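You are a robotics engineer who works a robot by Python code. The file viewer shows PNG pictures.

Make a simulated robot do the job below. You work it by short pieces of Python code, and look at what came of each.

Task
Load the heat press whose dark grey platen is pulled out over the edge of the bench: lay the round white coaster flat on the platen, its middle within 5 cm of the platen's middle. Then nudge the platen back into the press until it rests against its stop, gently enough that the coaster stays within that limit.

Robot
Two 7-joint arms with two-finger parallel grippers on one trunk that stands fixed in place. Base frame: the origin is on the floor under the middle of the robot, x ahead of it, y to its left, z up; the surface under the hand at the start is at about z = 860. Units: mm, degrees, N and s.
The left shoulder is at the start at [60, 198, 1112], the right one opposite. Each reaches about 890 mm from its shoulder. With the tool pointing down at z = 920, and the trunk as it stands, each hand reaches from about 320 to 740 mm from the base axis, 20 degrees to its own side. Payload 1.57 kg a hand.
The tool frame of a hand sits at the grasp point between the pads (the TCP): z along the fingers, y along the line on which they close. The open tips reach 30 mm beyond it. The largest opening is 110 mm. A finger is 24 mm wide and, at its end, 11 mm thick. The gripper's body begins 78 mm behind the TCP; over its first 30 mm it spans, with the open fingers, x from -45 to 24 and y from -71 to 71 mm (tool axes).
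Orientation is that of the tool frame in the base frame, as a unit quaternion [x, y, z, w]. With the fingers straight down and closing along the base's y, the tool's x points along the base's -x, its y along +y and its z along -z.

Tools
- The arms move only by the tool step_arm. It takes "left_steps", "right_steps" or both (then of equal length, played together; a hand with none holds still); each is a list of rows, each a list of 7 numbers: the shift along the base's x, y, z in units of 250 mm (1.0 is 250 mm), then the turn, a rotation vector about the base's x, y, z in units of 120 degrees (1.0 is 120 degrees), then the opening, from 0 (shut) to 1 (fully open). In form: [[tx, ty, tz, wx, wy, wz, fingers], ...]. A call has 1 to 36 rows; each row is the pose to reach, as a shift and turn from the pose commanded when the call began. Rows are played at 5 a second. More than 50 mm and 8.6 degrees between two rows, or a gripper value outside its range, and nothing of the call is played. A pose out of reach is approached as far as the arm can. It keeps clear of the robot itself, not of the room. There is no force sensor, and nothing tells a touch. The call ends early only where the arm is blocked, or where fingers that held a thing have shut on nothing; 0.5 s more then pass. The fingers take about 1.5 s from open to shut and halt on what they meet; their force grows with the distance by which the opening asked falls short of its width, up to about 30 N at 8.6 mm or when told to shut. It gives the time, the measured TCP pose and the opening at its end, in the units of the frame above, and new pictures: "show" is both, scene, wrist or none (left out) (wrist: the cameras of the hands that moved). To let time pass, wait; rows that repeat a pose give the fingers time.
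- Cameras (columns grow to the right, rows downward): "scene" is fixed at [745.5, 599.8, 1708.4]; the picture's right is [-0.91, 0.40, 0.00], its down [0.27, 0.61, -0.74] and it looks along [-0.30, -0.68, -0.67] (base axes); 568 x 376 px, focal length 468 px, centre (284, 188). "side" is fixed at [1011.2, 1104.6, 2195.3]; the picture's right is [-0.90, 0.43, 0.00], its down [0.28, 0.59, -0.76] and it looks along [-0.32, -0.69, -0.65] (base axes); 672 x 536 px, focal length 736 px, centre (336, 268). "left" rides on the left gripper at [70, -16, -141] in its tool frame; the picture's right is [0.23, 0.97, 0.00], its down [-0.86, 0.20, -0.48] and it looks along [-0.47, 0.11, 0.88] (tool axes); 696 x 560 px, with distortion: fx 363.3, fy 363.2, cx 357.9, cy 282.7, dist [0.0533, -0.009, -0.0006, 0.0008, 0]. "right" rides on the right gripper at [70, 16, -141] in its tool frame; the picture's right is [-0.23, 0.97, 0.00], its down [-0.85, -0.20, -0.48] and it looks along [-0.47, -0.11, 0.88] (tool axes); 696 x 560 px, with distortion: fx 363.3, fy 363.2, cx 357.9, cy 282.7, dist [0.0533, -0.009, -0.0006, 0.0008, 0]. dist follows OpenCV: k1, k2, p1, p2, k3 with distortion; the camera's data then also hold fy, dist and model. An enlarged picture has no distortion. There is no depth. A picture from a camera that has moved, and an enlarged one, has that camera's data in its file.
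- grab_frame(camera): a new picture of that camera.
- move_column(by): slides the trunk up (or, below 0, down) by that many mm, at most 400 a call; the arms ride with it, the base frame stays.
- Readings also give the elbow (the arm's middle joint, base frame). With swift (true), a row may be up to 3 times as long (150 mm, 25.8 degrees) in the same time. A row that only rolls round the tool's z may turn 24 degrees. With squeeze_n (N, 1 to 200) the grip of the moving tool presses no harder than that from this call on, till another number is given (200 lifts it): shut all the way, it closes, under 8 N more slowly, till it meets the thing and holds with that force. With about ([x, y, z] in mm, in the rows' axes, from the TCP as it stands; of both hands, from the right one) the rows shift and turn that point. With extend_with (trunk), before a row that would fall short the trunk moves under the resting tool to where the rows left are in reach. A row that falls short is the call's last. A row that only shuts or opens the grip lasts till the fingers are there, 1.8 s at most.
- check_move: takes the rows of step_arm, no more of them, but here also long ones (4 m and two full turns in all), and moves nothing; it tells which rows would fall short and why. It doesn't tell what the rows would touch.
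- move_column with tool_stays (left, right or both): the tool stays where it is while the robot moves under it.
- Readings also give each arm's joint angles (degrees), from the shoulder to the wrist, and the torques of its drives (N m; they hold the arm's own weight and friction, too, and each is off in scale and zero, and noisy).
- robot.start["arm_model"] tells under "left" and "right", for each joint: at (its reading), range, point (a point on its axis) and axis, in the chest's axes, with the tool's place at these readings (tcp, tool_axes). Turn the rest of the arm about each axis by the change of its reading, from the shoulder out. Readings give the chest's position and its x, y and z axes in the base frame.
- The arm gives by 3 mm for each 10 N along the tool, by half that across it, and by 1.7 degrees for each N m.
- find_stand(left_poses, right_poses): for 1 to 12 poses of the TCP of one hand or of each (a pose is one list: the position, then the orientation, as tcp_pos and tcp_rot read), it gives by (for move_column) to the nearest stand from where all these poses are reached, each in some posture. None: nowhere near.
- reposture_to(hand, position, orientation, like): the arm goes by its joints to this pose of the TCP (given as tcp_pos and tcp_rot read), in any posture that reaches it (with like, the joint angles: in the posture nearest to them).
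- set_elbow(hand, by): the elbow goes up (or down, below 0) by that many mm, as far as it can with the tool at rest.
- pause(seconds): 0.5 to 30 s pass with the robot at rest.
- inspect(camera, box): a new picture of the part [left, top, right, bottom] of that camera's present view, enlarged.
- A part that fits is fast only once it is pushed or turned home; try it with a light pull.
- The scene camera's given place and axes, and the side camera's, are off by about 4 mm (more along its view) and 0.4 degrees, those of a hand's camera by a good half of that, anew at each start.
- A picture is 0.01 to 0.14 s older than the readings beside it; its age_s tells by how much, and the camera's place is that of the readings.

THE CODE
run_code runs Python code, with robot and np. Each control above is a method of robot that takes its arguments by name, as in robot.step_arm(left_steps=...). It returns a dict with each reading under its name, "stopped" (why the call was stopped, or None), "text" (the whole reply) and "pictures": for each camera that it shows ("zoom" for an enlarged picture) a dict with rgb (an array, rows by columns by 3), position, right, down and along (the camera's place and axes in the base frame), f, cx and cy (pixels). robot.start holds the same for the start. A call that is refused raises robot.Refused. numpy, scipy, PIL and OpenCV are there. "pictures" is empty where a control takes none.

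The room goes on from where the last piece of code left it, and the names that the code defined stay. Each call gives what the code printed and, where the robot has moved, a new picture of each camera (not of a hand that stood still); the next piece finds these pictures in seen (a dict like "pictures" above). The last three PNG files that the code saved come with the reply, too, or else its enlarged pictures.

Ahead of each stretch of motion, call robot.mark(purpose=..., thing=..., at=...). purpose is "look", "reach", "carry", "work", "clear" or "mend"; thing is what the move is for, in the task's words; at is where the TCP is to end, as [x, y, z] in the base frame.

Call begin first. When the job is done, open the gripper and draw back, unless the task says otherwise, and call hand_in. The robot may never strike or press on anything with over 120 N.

Request:
begin()

```text
The code runs in /workdir/runs/start0.
time_s: 0.0
left_tcp_pos: [456.6, 70.1, 1144.8]
left_tcp_rot: [0.0, 1.0, 0.0, 0.0]
left_finger_gap: 109.9
left_joint angles: [-58.0, 19.1, -36.6, 92.1, -7.4, 80.2, 23.9]
left_joint torques: [-5.46, -8.84, 1.23, -4.65, 0.01, 0.03, 0.03]
left_elbow: [144.1, 204.7, 1413.1]
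right_tcp_pos: [353.3, -297.7, 1143.8]
right_tcp_rot: [0.0, 1.0, 0.0, -0.001]
right_finger_gap: 110.1
right_joint angles: [66.7, -27.2, 48.9, 113.3, 1.3, 78.3, -20.0]
right_joint torques: [-1.82, -3.51, 0.28, -7.31, 0.05, 0.09, 0.07]
right_elbow: [38.7, -179.9, 1419.5]
trunk travel left (down, up): [-560.0, 30.0]
chest position: [1.2, -0.4, 1112.0]
chest axes: [[1.0, 0.0, -0.001], [0.0, 1.0, 0.0003], [0.001, -0.0003, 1.0]]
at 0 s; pictures: scene, right, left, side
```

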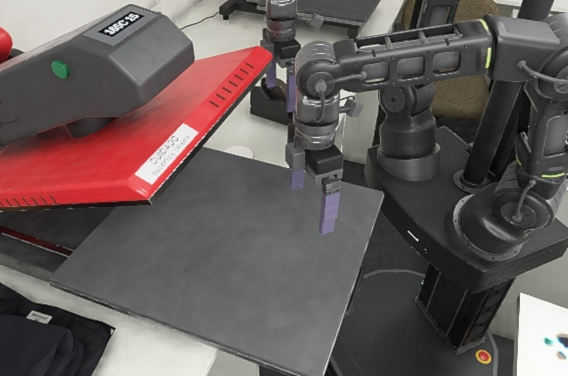

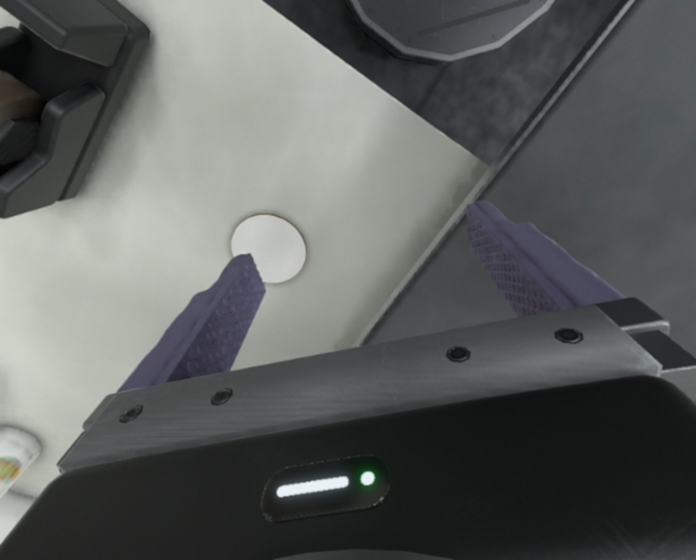

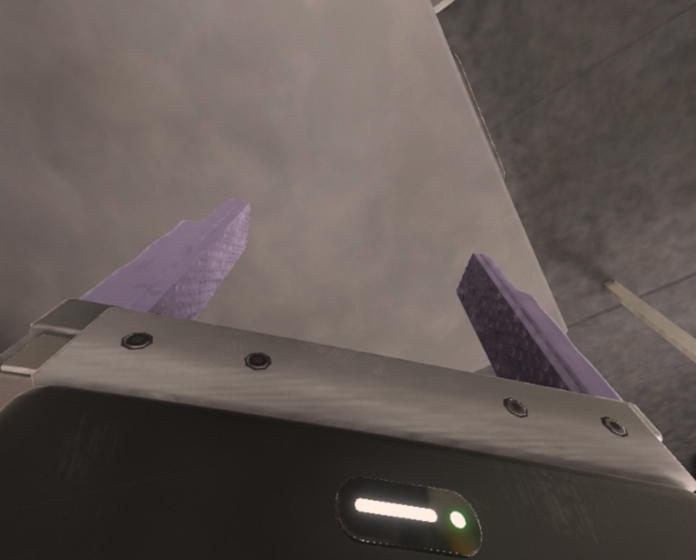

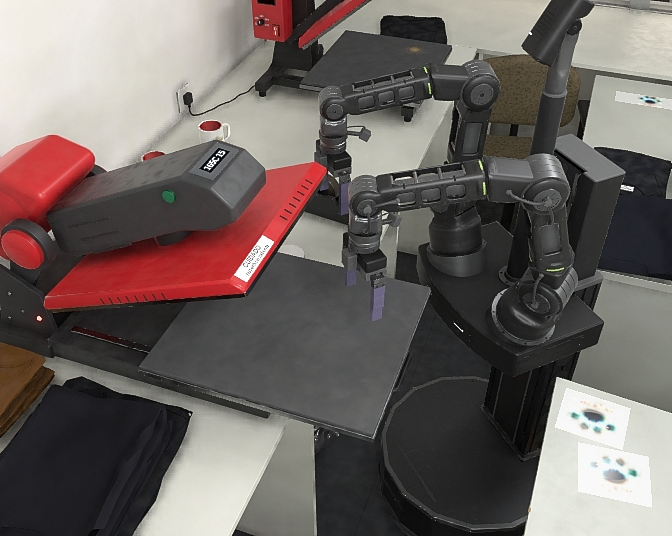

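```python
from PIL import Image
import cv2
S=robot.start
print(S.keys())
for k,p in S['pictures'].items():
    print(k,{a:(b if a!='rgb' else b.shape) for a,b in p.items()})
print(S['arm_model'])
def save(p,name,scale=1):
    im=Image.fromarray(p['rgb'] if isinstance(p,dict) else p)
    if scale!=1: im=im.resize((int(im.width*scale),int(im.height*scale)),Image.LANCZOS)
    im.save(name)
save(S['pictures']['scene'],'a.png',2.5)
save(S['pictures']['side'],'b.png',2)
```

```text
dict_keys(['stopped', 'text', 'time_s', 'left_tcp_pos', 'left_tcp_rot', 'left_finger_gap', 'left_joint angles', 'left_joint torques', 'left_elbow', 'right_tcp_pos', 'right_tcp_rot', 'right_finger_gap', 'right_joint angles', 'right_joint torques', 'right_elbow', 'trunk travel left (down, up)', 'chest position', 'chest axes', 'pictures', 'arm_model'])
scene {'position': array([ 745.5,  599.8, 1708.4]), 'right': array([-0.9147,  0.4042,  0.    ]), 'down': array([ 0.2708,  0.6128, -0.7424]), 'along': array([-0.3001, -0.6791, -0.6699]), 'f': 467.9, 'cx': 284.0, 'cy': 188.0, 'age_s': 0.079, 'rgb': (376, 568, 3)}
right {'position': array([ 284. , -281.4, 1285.2]), 'right': array([2.268e-01, 9.740e-01, 2.000e-04]), 'down': array([ 0.8553, -0.1993,  0.4783]), 'along': array([ 0.4659, -0.1084, -0.8781]), 'f': 363.3, 'cx': 357.9, 'cy': 282.7, 'fy': 363.2, 'dist': array([ 0.0533, -0.009 , -0.0006,  0.0008,  0.    ]), 'model': 'radial', 'age_s': 0.098, 'rgb': (560, 696, 3)}
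left {'position': array([ 386.1,   54.8, 1285.8]), 'right': array([-2.263e-01,  9.740e-01,  4.000e-04]), 'down': array([0.856 , 0.1987, 0.4773]), 'along': array([ 0.4649,  0.1083, -0.8788]), 'f': 363.3, 'cx': 357.9, 'cy': 282.7, 'fy': 363.2, 'dist': array([ 0.0533, -0.009 , -0.0006,  0.0008,  0.    ]), 'model': 'radial', 'age_s': 0.1, 'rgb': (560, 696, 3)}
side {'position': array([1011.2, 1104.6, 2195.3]), 'right': array([-0.9046,  0.4263,  0.    ]), 'down': array([ 0.2767,  0.5872, -0.7607]), 'along': array([-0.3243, -0.6881, -0.6491]), 'f': 736.3, 'cx': 336.0, 'cy': 268.0, 'age_s': 0.099, 'rgb': (536, 672, 3)}
{'left': {'at': [-57.98, 19.07, -36.65, 92.07, -7.39, 80.21, 23.86], 'range': [[-129.0, 129.0], [-84.0, 118.0], [-147.0, 147.0], [2.0, 147.0], [-164.0, 164.0], [-81.0, 81.0], [-172.0, 172.0]], 'point': [[59.0, 143.8, -150.3], [58.9, 198.8, 0.2], [74.8, 204.7, 91.1], [144.7, 204.2, 298.2], [248.7, 163.3, 315.4], [454.0, 72.5, 277.0], [454.1, 72.5, 207.0]], 'axis': [[-0.001, 0.3432, 0.9393], [0.8481, 0.498, -0.1811], [-0.1722, -0.0642, -0.983], [0.3813, 0.9157, -0.1266], [-0.9015, 0.3987, 0.1686], [0.4045, 0.9145, 0.0002], [-0.0014, 0.0004, 1.0]], 'slides': [False, False, False, False, False, False, False], 'tcp': [454.4, 72.4, 34.0], 'tool_axes': [[-1.0, -0.0001, -0.0014], [-0.0001, 1.0, -0.0004], [0.0014, -0.0004, -1.0]]}, 'right': {'at': [66.66, -27.18, 48.9, 113.29, 1.35, 78.28, -20.04], 'range': [[-129.0, 129.0], [-84.0, 118.0], [-147.0, 147.0], [2.0, 147.0], [-164.0, 164.0], [-81.0, 81.0], [-172.0, 172.0]], 'point': [[59.0, -143.1, -150.2], [58.9, -198.1, 0.4], [42.0, -189.8, 90.8], [36.1, -182.4, 309.2], [141.9, -220.0, 322.9], [351.5, -296.4, 276.8], [351.6, -296.5, 206.8]], 'axis': [[0.001, 0.3426, -0.9395], [0.9181, 0.3722, 0.1367], [-0.182, 0.0892, 0.9793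], [0.338, 0.9409, -0.0229], [0.9201, -0.3354, -0.2022], [0.3425, 0.9395, 0.0001], [0.001, -0.0003, -1.0]], 'slides': [False, False, False, False, False, False, False], 'tcp': [351.7, -296.5, 33.8], 'tool_axes': [[-1.0, -0.0001, -0.001], [-0.0001, 1.0, -0.0003], [0.001, -0.0003, -1.0]]}}
at 0 s; pictures: a.png, b.png
```

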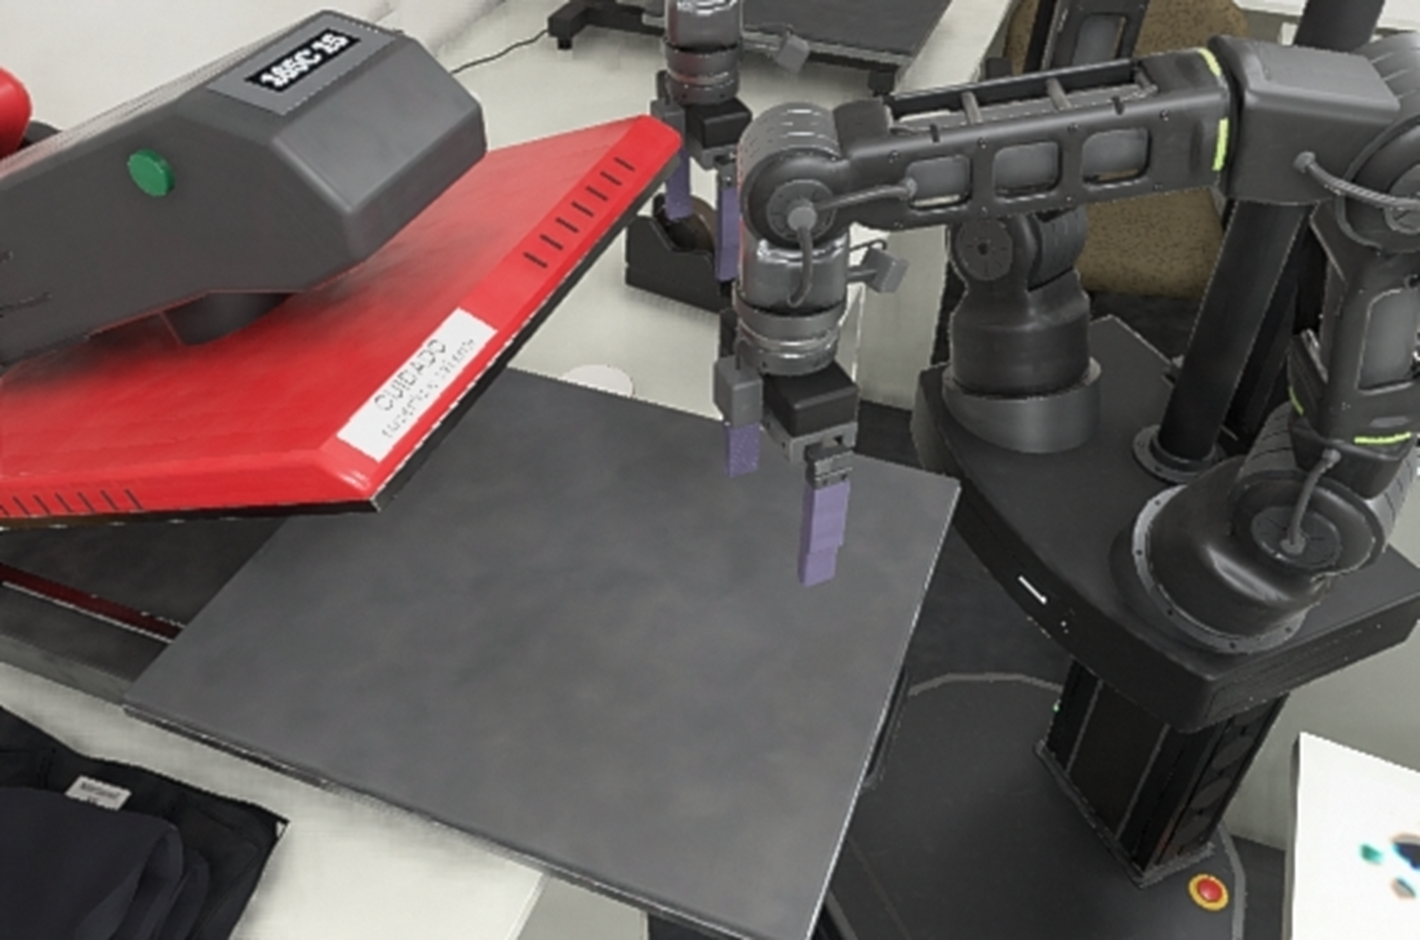

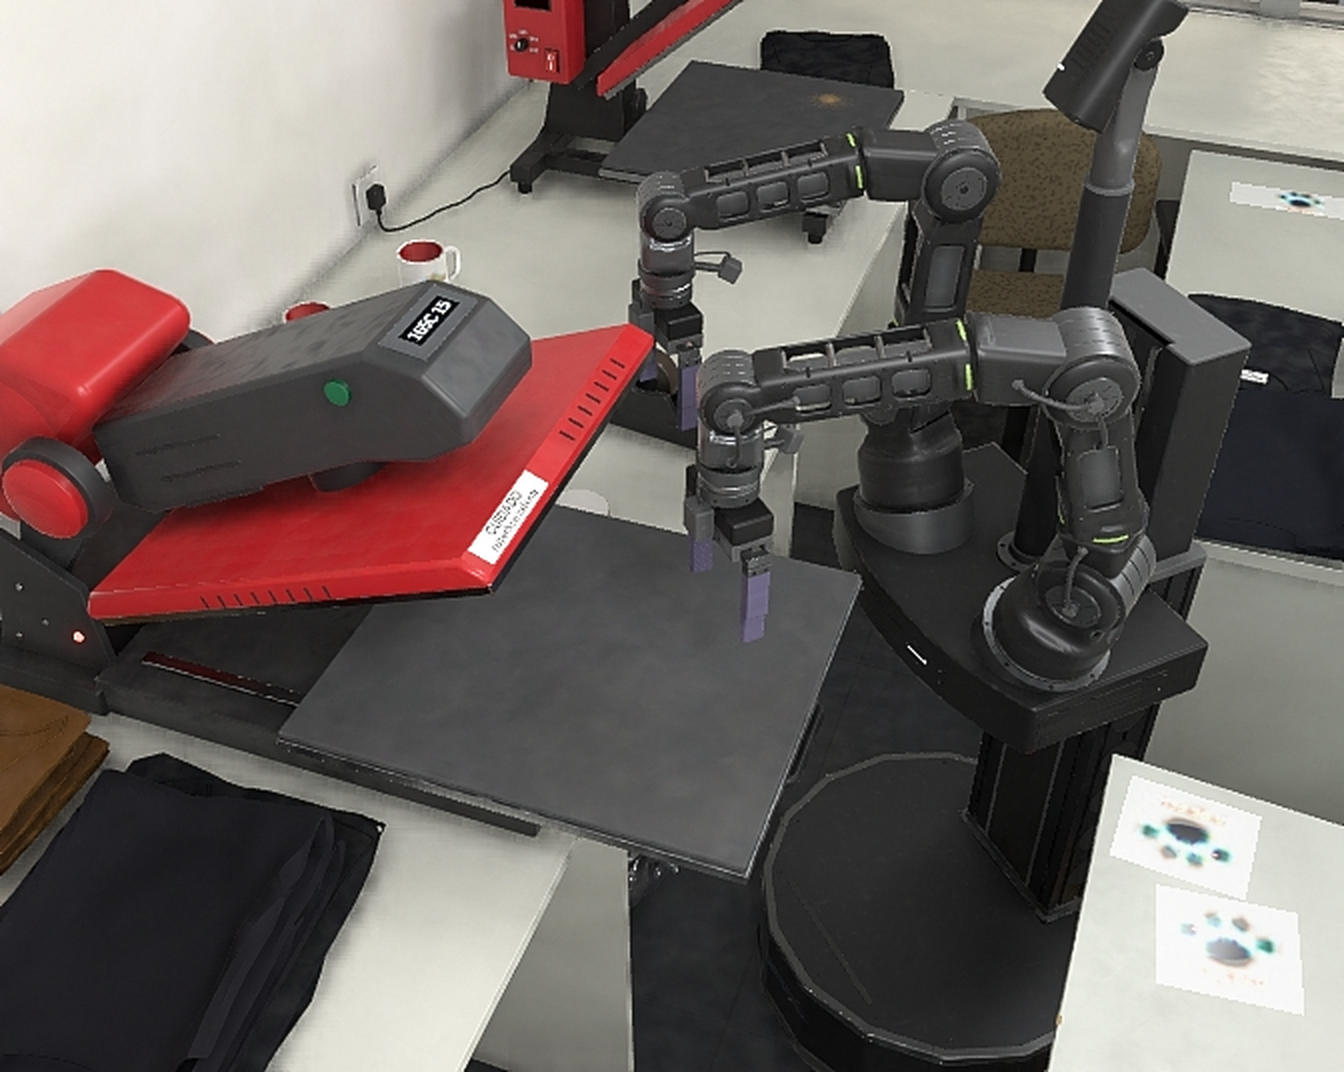

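```python
def ray(p,u,v):
    if 'dist' in p and p.get('dist') is not None:
        K=np.array([[p['f'],0,p['cx']],[0,p.get('fy',p['f']),p['cy']],[0,0,1.]])
        x,y=cv2.undistortPoints(np.array([[[u,v]]],float),K,np.array(p['dist'],float))[0,0]
    else:
        x=(u-p['cx'])/p['f']; y=(v-p['cy'])/p['f']
    d=np.array(p['along'])+x*np.array(p['right'])+y*np.array(p['down'])
    return np.array(p['position'],float), d/np.linalg.norm(d)
def onz(p,u,v,z):
    o,d=ray(p,u,v); return o+d*(z-o[2])/d[2]
def proj(p,X):
    X=np.atleast_2d(np.array(X,float))-p['position']
    c=np.stack([X@p['right'],X@p['down'],X@p['along']],1)
    if 'dist' in p and p.get('dist') is not None:
        K=np.array([[p['f'],0,p['cx']],[0,p.get('fy',p['f']),p['cy']],[0,0,1.]])
        return cv2.projectPoints(c,np.zeros(3),np.zeros(3),K,np.array(p['dist'],float))[0][:,0]
    return np.stack([p['cx']+p['f']*c[:,0]/c[:,2],p['cy']+p['f']*c[:,1]/c[:,2]],1)
def tri(*rs):
    A=np.zeros((3,3));b=np.zeros(3)
    for o,d in rs:
        M=np.eye(3)-np.outer(d,d);A+=M;b+=M@o
    X=np.linalg.solve(A,b)
    return X,[round(float(np.linalg.norm(np.cross(X-o,d))),1) for o,d in rs]
P0=S['pictures']
z1=robot.inspect(camera='right',box=[210,190,330,310])['pictures']['zoom']
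z2=robot.inspect(camera='side',box=[330,270,470,450])['pictures']['zoom']
z3=robot.inspect(camera='left',box=[380,0,620,360])['pictures']['zoom']
for i,z in enumerate([z1,z2,z3]):
    print({a:(b if a!='rgb' else b.shape) for a,b in z.items()}); save(z,f'z{i}.png')
```

```text
{'position': array([ 284. , -281.4, 1285.2]), 'right': array([2.268e-01, 9.740e-01, 2.000e-04]), 'down': array([ 0.8553, -0.1993,  0.4783]), 'along': array([ 0.4659, -0.1084, -0.8781]), 'f': 1705.8, 'cx': 757.6, 'cy': 433.6, 'age_s': 0.098, 'rgb': (562, 696, 3)}
{'position': array([1011.2, 1104.6, 2195.3]), 'right': array([-0.9046,  0.4263,  0.    ]), 'down': array([ 0.2767,  0.5872, -0.7607]), 'along': array([-0.3243, -0.6881, -0.6491]), 'f': 2192.6, 'cx': 145.4, 'cy': -6.0, 'age_s': 0.099, 'rgb': (536, 672, 3)}
{'position': array([ 386.1,   54.8, 1285.8]), 'right': array([-2.263e-01,  9.740e-01,  4.000e-04]), 'down': array([0.856 , 0.1987, 0.4773]), 'along': array([ 0.4649,  0.1083, -0.8788]), 'f': 580.1, 'cx': 144.8, 'cy': 438.6, 'age_s': 0.1, 'rgb': (562, 696, 3)}
at 0 s; pictures: z0.png, z1.png, z2.png
```

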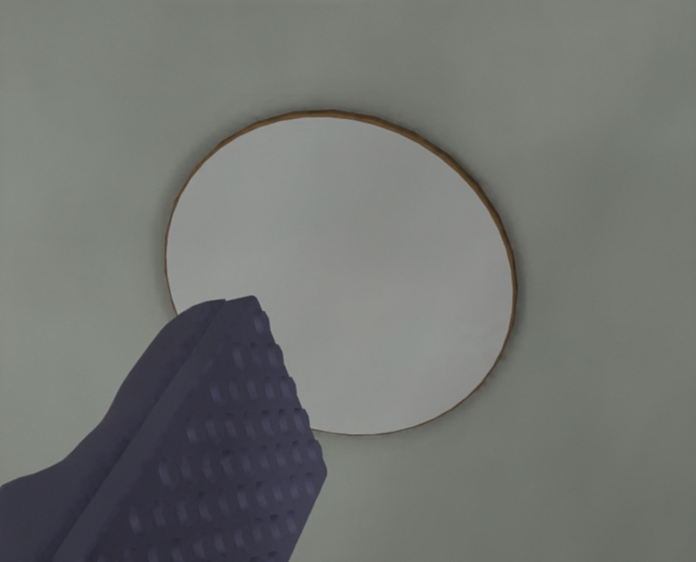

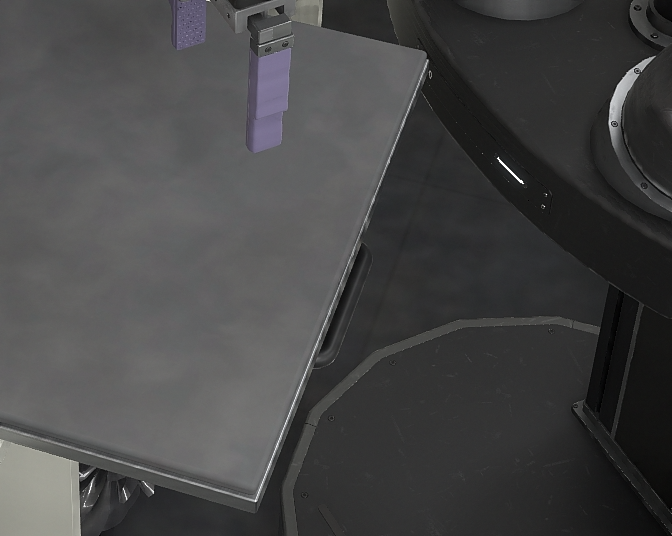

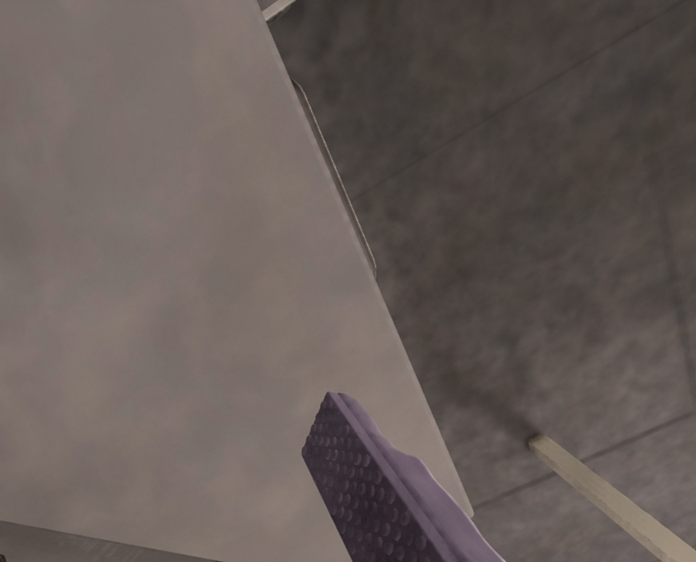

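```python
print('FL',tri(ray(z2,258,498),ray(z3,472,516)))
zs=robot.inspect(camera='scene',box=[205,130,275,175])['pictures']['zoom'];save(zs,'z0.png')
zt=robot.inspect(camera='side',box=[120,280,300,420])['pictures']['zoom'];save(zt,'z1.png')
zu=robot.inspect(camera='right',box=[330,0,696,360])['pictures']['zoom'];save(zu,'z2.png')
```

```text
FL (array([557.31709367, 316.80607501, 974.58655031]), [1.4, 1.4])
at 0 s; pictures: z0.png, z1.png, z2.png
```

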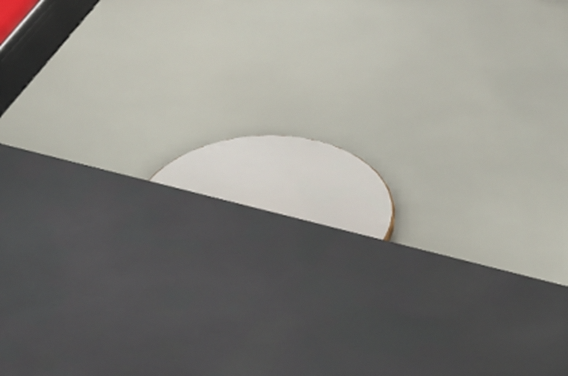

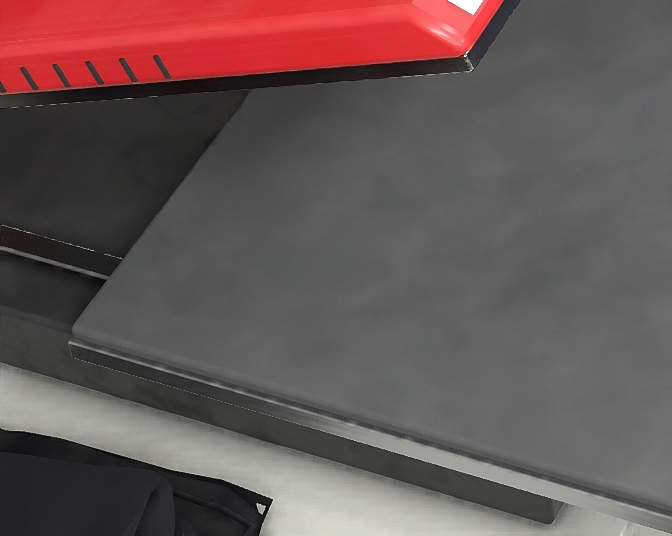

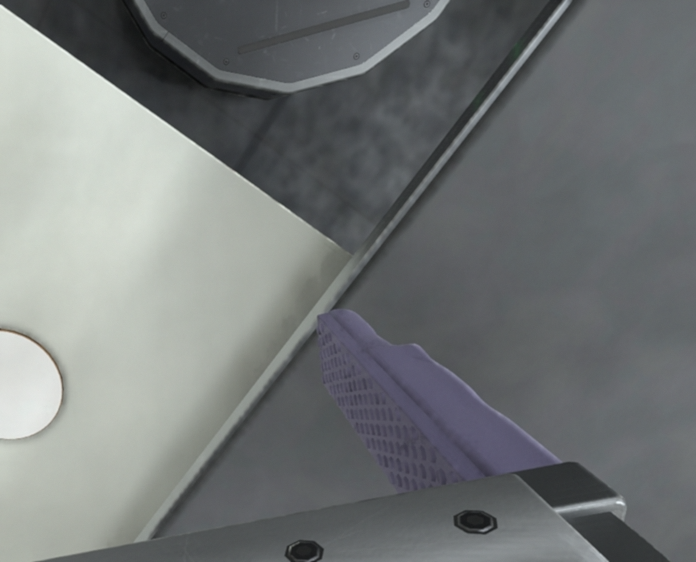

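```python
np.set_printoptions(precision=1,suppress=True)
for z in (965,970,975,980):
    FL=onz(z2,257,496,z);FR=onz(z2,427,53,z);BL=onz(zt,72,332,z);B2=onz(zt,248,91,z)
    print(z,'FL',FL,'FR',FR,'BL',BL,'B2',B2,np.linalg.norm(FL-FR),np.linalg.norm(FL-BL))
    sc=P0['scene']
    print('  scene',onz(sc,959/2.5,479/2.5,z),onz(sc,126/2.5,700/2.5,z),onz(zs,0,144,z),onz(zs,567,286,z))
    print('  right edge',onz(zu,573,5,z),onz(zu,152,540,z))
    print('  left edge',onz(z3,257,0,z),onz(z3,472,516,z))
# coaster
from scipy.optimize import least_squares
pts1=[(167,255),(176,205),(200,166),(250,131),(320,116),(400,133),(460,175),(500,229),(513,290),(500,350),(460,402),(400,430),(350,434),(172,300)]
pts2=[(152,180),(200,148),(270,135),(330,144),(375,170),(392,207),(385,237)]
def circ(P):
    r=least_squares(lambda q:np.hypot(P[:,0]-q[0],P[:,1]-q[1])-q[2],[P[:,0].mean(),P[:,1].mean(),45]);return r.x,np.abs(r.fun).max()
for z in (855,860,865,870):
    print(z,circ(np.array([onz(z1,*q,z) for q in pts1])),circ(np.array([onz(zs,*q,z) for q in pts2])))
```

```text
965 FL [552.4 309.6 965. ] FR [215.5 -30.1 965. ] BL [936.9 -78.9 965. ] B2 [ 782.1 -237.6  965. ] 478.46507589373726 546.6207044650557
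  scene [203.3 -47.6 965. ] [936.7 -93.1 965. ] [ 537.4 -384.4  965. ] [ 397.9 -243.4  965. ]
  right edge [282.4 -84.6 965. ] [ 533.1 -334.4  965. ]
  left edge [327.6  92.7 965. ] [563.8 324.1 965. ]
970 FL [554.3 312.9 970. ] FR [218.8 -25.5 970. ] BL [937.2 -74.1 970. ] B2 [ 783.  -232.2  970. ] 476.5205701801156 544.3992109087482
  scene [207.  -43.2 970. ] [935.4 -88.4 970. ] [ 538.8 -377.8  970. ] [ 400.3 -237.7  970. ]
  right edge [282.4 -87.7 970. ] [ 529.3 -333.6  970. ]
  left edge [328.5  92.1 970. ] [561.1 319.9 970. ]
975 FL [556.2 316.1 975. ] FR [222.  -20.9 975. ] BL [937.5 -69.3 975. ] B2 [ 783.9 -226.7  975. ] 474.57606446649385 542.1777173524406
  scene [210.6 -38.9 975. ] [934.1 -83.7 975. ] [ 540.2 -371.2  975. ] [ 402.6 -232.1  975. ]
  right edge [282.5 -90.8 975. ] [ 525.4 -332.7  975. ]
  left edge [329.4  91.5 975. ] [558.3 315.7 975. ]
980 FL [558.  319.3 980. ] FR [225.2 -16.3 980. ] BL [937.8 -64.5 980. ] B2 [ 784.9 -221.2  980. ] 472.63155875287225 539.9562237961328
  scene [214.3 -34.5 980. ] [932.8 -79.1 980. ] [ 541.6 -364.6  980. ] [ 404.9 -226.4  980. ]
  right edge [282.5 -93.8 980. ] [ 521.5 -331.9  980. ]
  left edge [330.3  90.9 980. ] [555.5 311.6 980. ]
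855 (array([ 440.5, -435.1,   47.2]), np.float64(0.3349231672677391)) (array([ 431. , -451.4,   46.9]), np.float64(0.20568907521391822))
860 (array([ 438.7, -433.3,   46.7]), np.float64(0.3310305223618215)) (array([ 432.8, -445.3,   46.6]), np.float64(0.20448396005588876))
865 (array([ 436.9, -431.5,   46.1]), np.float64(0.3271378774707827)) (array([ 434.7, -439.1,   46.3]), np.float64(0.20327884480186498))
870 (array([ 435.1, -429.7,   45.6]), np.float64(0.3232452326135231)) (array([ 436.5, -432.9,   46. ]), np.float64(0.2020737294672017))
at 0 s; pictures: none, as the robot has not moved
```

```python
za=robot.inspect(camera='side',box=[130,120,350,320])['pictures']['zoom'];save(za,'z0.png',1.5)
zb=robot.inspect(camera='scene',box=[60,0,300,220])['pictures']['zoom'];save(zb,'z1.png',2)
zc=robot.inspect(camera='side',box=[0,230,200,400])['pictures']['zoom'];save(zc,'z2.png',1.5)
```

```text
at 0 s; pictures: z0.png, z1.png, z2.png
```

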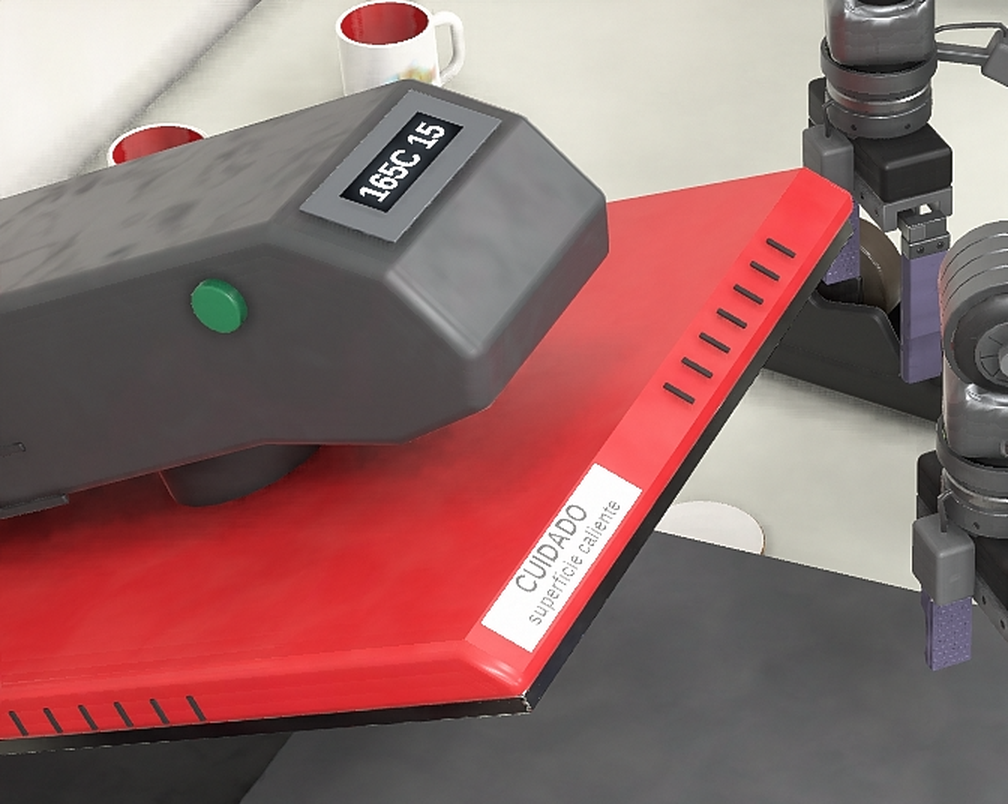

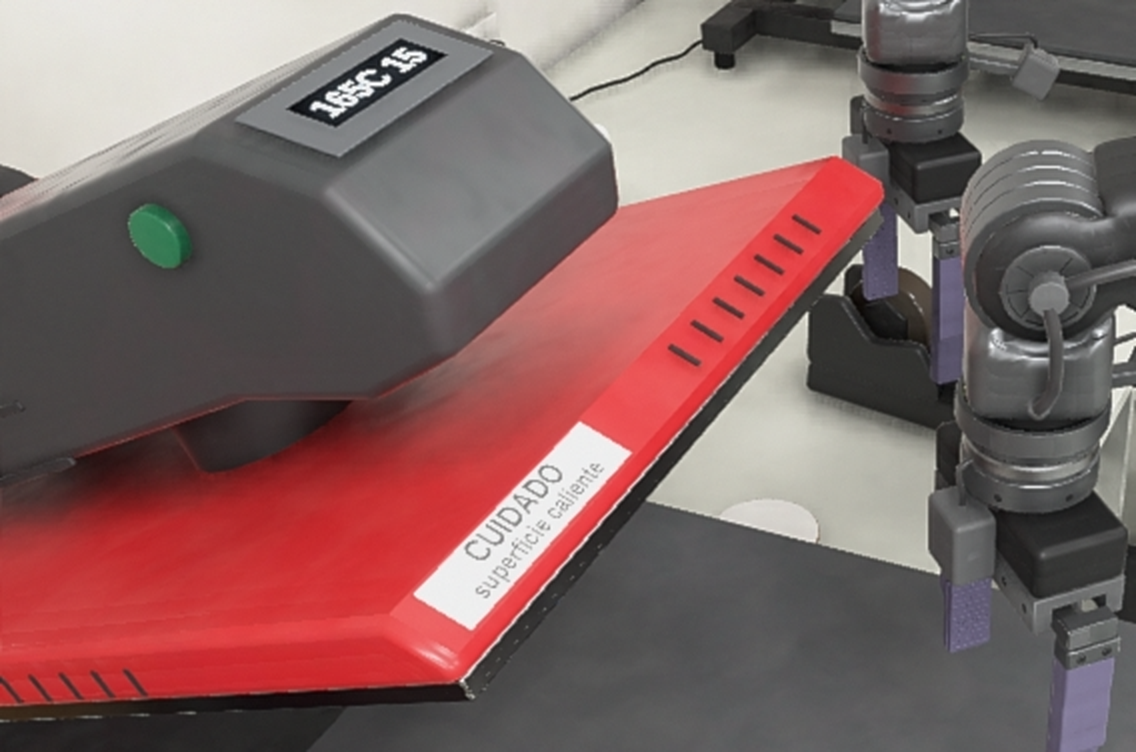

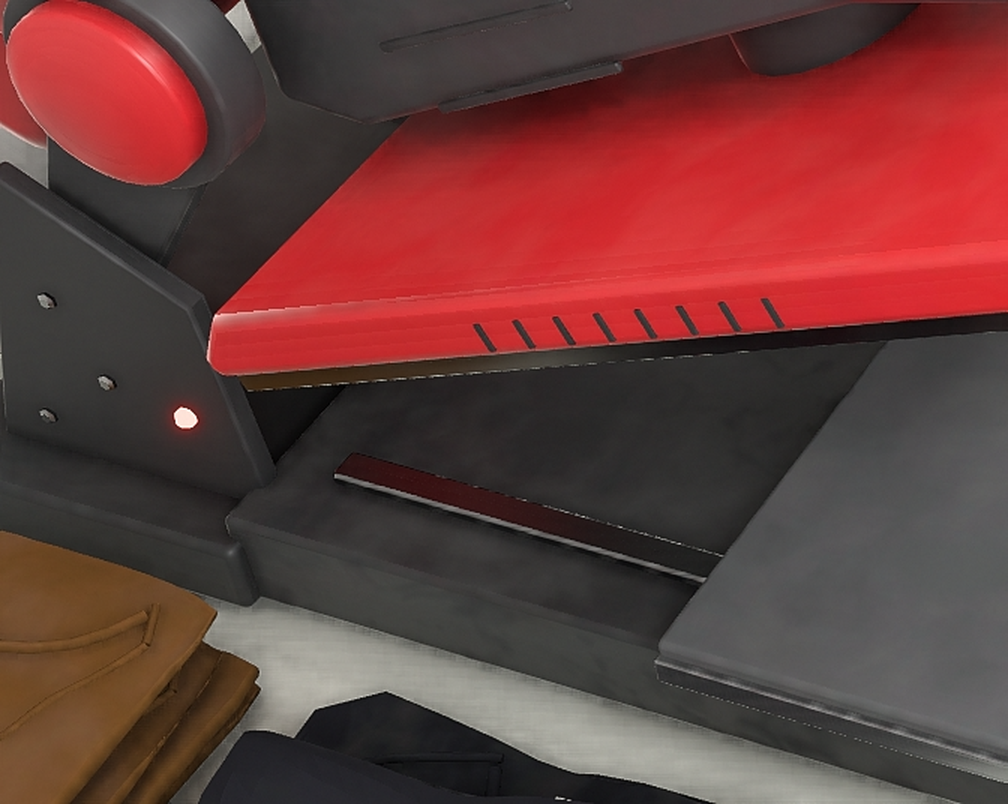

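```python
ZP=975
FL=onz(z2,257,496,ZP);FR=onz(z2,427,53,ZP);BL=onz(zt,72,332,ZP)
U=(BL-FL)/np.linalg.norm(BL-FL); V=np.array([-U[1],U[0],0]); C=(FR+BL)/2
print(U,V,C,np.degrees(np.arctan2(U[1],U[0])),np.degrees(np.arctan2(*(FL-FR)[[1,0]])))
def loc(X): return np.array([(X-C)@U,(X-C)@V,X[2]])
def onv(p,u,v,vv):
    o,d=ray(p,u,v); t=(vv-(o-C)@V)/(d@V); return o+t*d
pairs={'headFLbot':((529,711),(471,698)),'headFR':((852,197),(881,184)),'armFL':((470,362),(432,291)),'armFR':((606,198),(610,148)),'armFLlow':((490,405),(447,358)),'label':((531,652),(472,630)),'disp':((394,241),(339,156))}
for k,(a,b) in pairs.items():
    X,e=tri(ray(za,a[0]/1.5,a[1]/1.5),ray(zb,b[0]/2,b[1]/2)); print(k,X,loc(X),e)
for vv in (237,250):
    print('FLbot',loc(onv(za,529/1.5,711/1.5,vv)),loc(onv(zb,471/2,698/2,vv)),'FR',onv(za,852/1.5,197/1.5,-vv),loc(onv(za,852/1.5,197/1.5,-vv)),loc(onv(zb,881/2,184/2,-vv)),'BL',loc(onv(zc,247/1.5,391/1.5,vv)))
for vv in (70,90,110):
    print('arm',loc(onv(za,470/1.5,362/1.5,vv)),loc(onv(za,606/1.5,198/1.5,-vv)))
for z in (920,935,950): print('rail end',loc(onz(zc,336/1.5,474/1.5,z)),'base end',loc(onz(zc,228/1.5,520/1.5,z)))
print('handle',[ (loc(X),e) for X,e in [tri(ray(z2,328,365),ray(z3,376,270)),tri(ray(z2,371,252),ray(z3,299,84))]])
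```

```text
[ 0.7 -0.7  0. ] [0.7 0.7 0. ] [579.8 -45.1 975. ] -45.29915324292874 45.24029213885746
headFLbot [ 725.2   94.1 1245.8] [   3.4  201.3 1245.8] [5.3, 5.3]
headFR [ 453.  -122.3 1326.9] [ -34.3 -144.4 1326.9] [2.3, 2.3]
armFL [ 698.4  -21.1 1367.1] [  66.4  101.2 1367.1] [7.3, 7.3]
armFR [ 597.5 -101.9 1380.3] [  52.9  -27.4 1380.3] [4.1, 4.1]
armFLlow [ 696.6  -10.5 1344.1] [  57.6  107.4 1344.1] [3.4, 3.4]
label [ 718.4   86.7 1274.7] [   3.8  191.2 1274.7] [5.3, 5.3]
disp [ 717.8  -63.5 1413.8] [ 110.2   85.2 1413.8] [5.4, 5.4]
FLbot [ -17.1  237.  1276.1] [ -30.7  237.  1297.3] FR [ 413.8 -214.3 1261.7] [   3.6 -237.  1261.7] [   2.7 -237.  1278.9] BL [ 468.   237.  1075.4]
FLbot [ -24.5  250.  1289.7] [ -42.8  250.  1313.3] FR [ 408.1 -227.  1252.7] [   8.5 -250.  1252.7] [   8.3 -250.  1271.9] BL [ 453.5  250.  1091.9]
arm [  89.3   70.  1332.4] [  77.8  -70.  1345.8]
arm [  77.8   90.  1348.9] [  87.8  -90.  1331.4]
arm [  66.2  110.  1365.4] [  97.8 -110.  1317.1]
rail end [523.4 150.9 920. ] base end [555.2 197.2 920. ]
rail end [511.2 162.2 935. ] base end [542.6 208.  935. ]
rail end [499.  173.6 950. ] base end [530.  218.8 950. ]
handle [(array([-281.4,   72.9,  930.1]), [4.0, 4.0]), (array([-281.1,  -40.1,  938.4]), [2.8, 2.8])]
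at 0 s; pictures: none, as the robot has not moved
```

```python
from scipy.spatial.transform import Rotation as R, Slerp
R0=R.from_quat([0,1,0,0])
def ori(yaw,tilt): return R.from_euler('z',yaw,degrees=True)*R.from_euler('y',-tilt,degrees=True)*R0
def W(u,v,z): X=C+u*U+v*V; return np.array([X[0],X[1],z])
print(ori(-45,25).as_matrix().round(2).tolist())
def row(p0,r0,p,r,g): return list((np.array(p)-p0)/250)+list((r*r0.inv()).as_rotvec(degrees=True)/120)+[g]
pL=np.array(S['left_tcp_pos']);pR=np.array(S['right_tcp_pos']);rL=R.from_quat(S['left_tcp_rot']);rR=R.from_quat(S['right_tcp_rot'])
o=ori(-45,25)
r=robot.check_move(right_steps=[row(pR,rR,p,o,1) for p in ([436,-431,960],[436,-431,893],[420,-410,980],[370,-330,1040],[375,-260,1040])])
print(r)
for t,v in ((25,0),(35,0),(45,0),(35,110)):
    r=robot.check_move(left_steps=[row(pL,rL,p,ori(-45,t),0) for p in (W(-330,v,1060),W(-330,v,985),W(-200,v,985),W(-30,v,985))])
    print(t,v,r['text'])
zh=robot.inspect(camera='side',box=[370,335,430,400])['pictures']['zoom'];save(zh,'z0.png')
zi=robot.inspect(camera='scene',box=[320,245,400,330])['pictures']['zoom'];save(zi,'z1.png',1.5)
zj=robot.inspect(camera='scene',box=[270,140,370,240])['pictures']['zoom'];save(zj,'z2.png',2)
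```

```text
[[-0.64, 0.71, 0.3], [0.64, 0.71, -0.3], [-0.42, 0.0, -0.91]]
{'stopped': None, 'text': 'every row is in reach', 'every row is in reach': '', 'pictures': {}}
25 0 left hand would fall short: row 2 (row 2: joint 4 at its end (1 is at the shoulder); short by 25.0 mm and 0.0 degrees; another posture of the arm reaches the last pose; with extend_with the robot looks for a place from which the rows are in reach)
35 0 left hand would fall short: row 2, 3 (row 2: joint 4 at its end (1 is at the shoulder); short by 71.0 mm and 0.0 degrees; another posture of the arm reaches the last pose; with extend_with the robot looks for a place from which the rows are in reach)
45 0 left hand would fall short: row 1, 2, 3 (row 1: joint 4 at its end (1 is at the shoulder); short by 28.0 mm and 10.0 degrees; another posture of the arm reaches the last pose; with extend_with the robot looks for a place from which the rows are in reach)
35 110 left hand would fall short: row 4 (row 4: joint 1 at its end (1 is at the shoulder); short by 41.0 mm and 0.0 degrees; another posture of the arm reaches the last pose; with extend_with the robot looks for a place from which the rows are in reach)
at 0 s; pictures: scene, side, z0.png, z1.png, z2.png
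```

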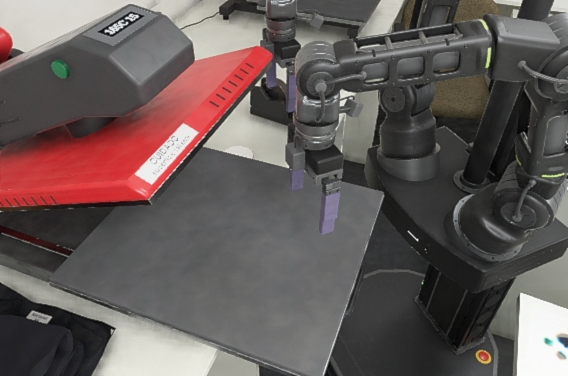

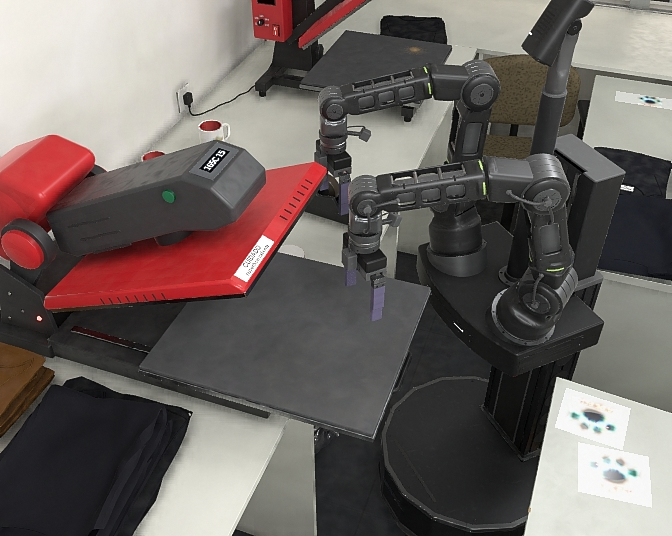

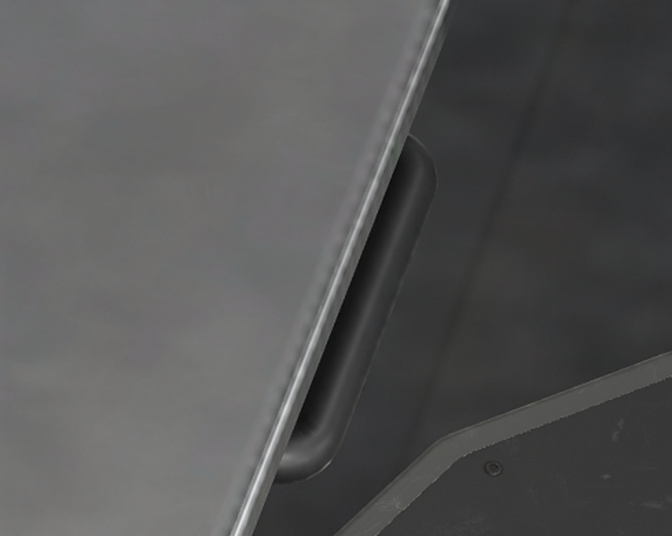

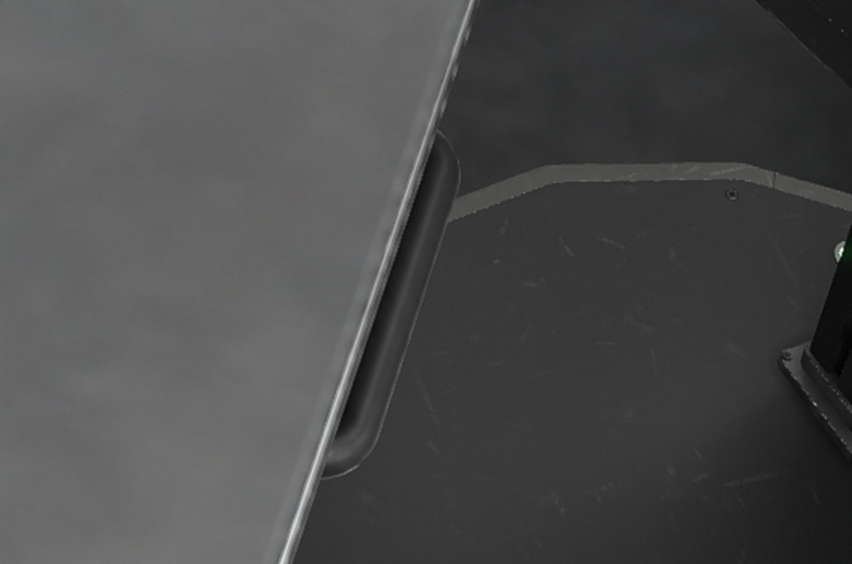

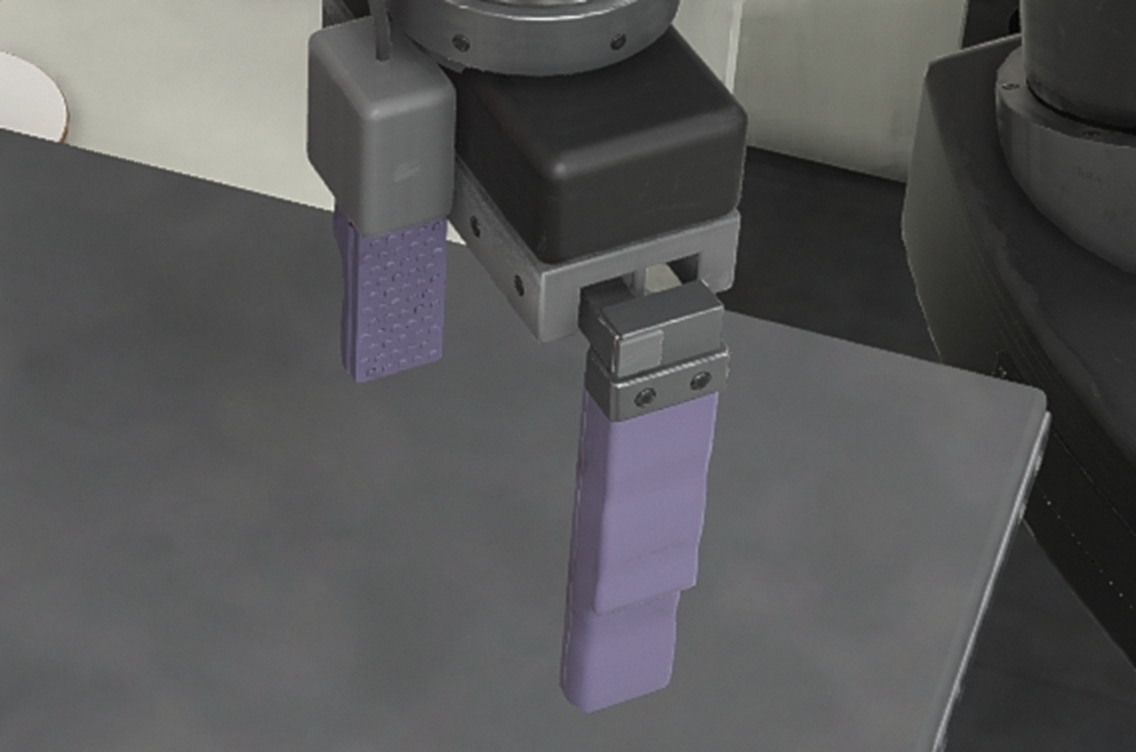

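```python
def adj(p,d):
    q=dict(p);M=R.from_rotvec(d[3:],degrees=True)
    q['position']=p['position']+d[:3]
    for k in('right','down','along'):q[k]=M.apply(p[k])
    return q
def res(x):
    dc={'sc':x[0:6],'si':x[6:12],'l':x[12:18],'r':x[18:24]}
    cx,cy,yaw,zp,hd,hw,ox,oy,oz,orad,hu,hz,hh=x[24:37]
    Uu=np.array([np.cos(np.radians(yaw)),np.sin(np.radians(yaw)),0]);Vv=np.array([-Uu[1],Uu[0],0]);Cc=np.array([cx,cy,0])
    Wp=lambda u,v,z:Cc+u*Uu+v*Vv+[0,0,z]
    r=list(x[0:3]/4.5)+list(x[3:6]/.3)+list(x[6:9]/4.5)+list(x[9:12]/.3)+list(x[12:15]/2.3)+list(x[15:18]/.2)+list(x[18:21]/2.3)+list(x[21:24]/.2)
    def pt(c,p,uv,X,s):
        o,d=ray(adj(p,dc[c]),*uv); r.extend(np.cross(X-o,d)/s)
    def edge(c,p,uv,ax,val,s=1.5):
        X=onz(adj(p,dc[c]),*uv,zp); r.append(((X-Cc)@(Uu if ax=='u' else Vv)-val)/s)
    t1=pL+rL.apply([-12,-55,30]);t2=pL+rL.apply([12,-55,30])
    pt('sc',zj,(179,191),t1,1.5);pt('sc',zj,(221,178.5),t2,1.5);pt('si',za,(932/1.5,669/1.5),t1,1.5);pt('si',za,(970/1.5,659/1.5),t2,1.5)
    pt('si',z2,(257,496),Wp(-hd,hw,zp),2);pt('si',z2,(427,53),Wp(-hd,-hw,zp),2);pt('si',zt,(72,332),Wp(hd,hw,zp),2)
    pt('l',z3,(472,516),Wp(-hd,hw,zp),2);pt('sc',zj,(1046/2,390/2),Wp(-hd,-hw,zp),2);pt('sc',P0['scene'],(126/2.5,700/2.5),Wp(hd,hw,zp),3)
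    edge('si',zt,(248,91),'u',hd);edge('si',za,(657/1.5,531/1.5),'v',-hw);edge('sc',zs,(0,144),'v',-hw);edge('sc',zs,(567,286),'v',-hw)
    edge('r',zu,(573,5),'v',-hw,3);edge('r',zu,(152,540),'v',-hw,3);edge('l',z3,(257,0),'u',-hd);edge('sc',zi,(277/1.5,560/1.5),'u',-hd,2)
    for c,p,ps in(('r',z1,pts1),('sc',zs,pts2),('si',za,[(706/1.5,500/1.5),(745/1.5,511/1.5),(764/1.5,540/1.5),(672/1.5,507/1.5)])):
        for q in ps:
            X=onz(adj(p,dc[c]),*q,oz); r.append((np.hypot(X[0]-ox,X[1]-oy)-orad)/0.7)
    pt('si',za,(524/1.5,691/1.5),Wp(hu,hh,hz),4);pt('si',za,(853/1.5,205/1.5),Wp(hu,-hh,hz),4)
    pt('sc',zb,(462/2,676/2),Wp(hu,hh,hz),4);pt('sc',zb,(884/2,194/2),Wp(hu,-hh,hz),4)
    for k in('headFLbot','label','disp'):
        a,b=pairs[k];(o1,d1),(o2,d2)=ray(adj(za,dc['si']),a[0]/1.5,a[1]/1.5),ray(adj(zb,dc['sc']),b[0]/2,b[1]/2)
        n=np.cross(d1,d2);r.append((o1-o2)@n/np.linalg.norm(n)/1.)
    return np.array(r)
x0=np.r_[np.zeros(24),580,-45,-45,975,271,237,436,-431,866,46,-10,1280,230]
sol=least_squares(res,x0);X_=sol.x;sd=np.sqrt(np.diag(np.linalg.inv(sol.jac.T@sol.jac)))
print(sol.cost,X_[:24].reshape(4,6).round(2).tolist());print(X_[24:],sd[24:])
AM=S['arm_model'];CH=np.array(S['chest position'])
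def fk(h,q,ch=None):
    m=AM[h];Rm=np.eye(3);t=np.zeros(3);P=[];A=[]
    for i in range(7):
        p=np.array(m['point'][i]);a=np.array(m['axis'][i]);P.append(Rm@p+t);A.append(Rm@a)
        Ri=R.from_rotvec(a/np.linalg.norm(a)*np.radians(q[i]-m['at'][i])).as_matrix()
        t=t+Rm@(p-Ri@p);Rm=Rm@Ri
    ch=CH if ch is None else np.array(ch)
    return np.array(P)+ch,np.array(A),Rm@np.array(m['tcp'])+t+ch,R.from_matrix(Rm@np.array(m['tool_axes']).T)
def ik(h,q,p,r):
    q=np.array(q,float)
    for it in range(60):
        P,A,tp,tr=fk(h,q);e=np.r_[(p-tp)/300,(r*tr.inv()).as_rotvec()]
        if np.linalg.norm(e)<1e-4:break
        J=np.vstack([np.cross(A,tp-P).T/300,A.T]);dq=J.T@np.linalg.solve(J@J.T+1e-4*np.eye(6),e)
        q+=np.degrees(dq*min(1,.1/np.abs(dq).max()))
    return q
```

```text
8.811656934048385 [[2.04, 1.11, 1.1, 0.2, 0.13, -0.13], [-2.78, -0.97, 2.05, -0.22, 0.1, -0.05], [-0.41, -0.31, -0.5, -0.02, 0.02, 0.08], [-0.69, 1.26, -0.64, 0.09, 0.06, -0.01]]
[ 574.2  -50.3  -45.1  982.8  270.8  237.6  434.  -428.   868.5   45.6
   -5.3 1275.7  220. ] [1.2 1.9 0.2 2.  1.1 1.1 1.4 2.8 2.8 0.4 2.6 3.  3. ]
at 0 s; pictures: none, as the robot has not moved
```

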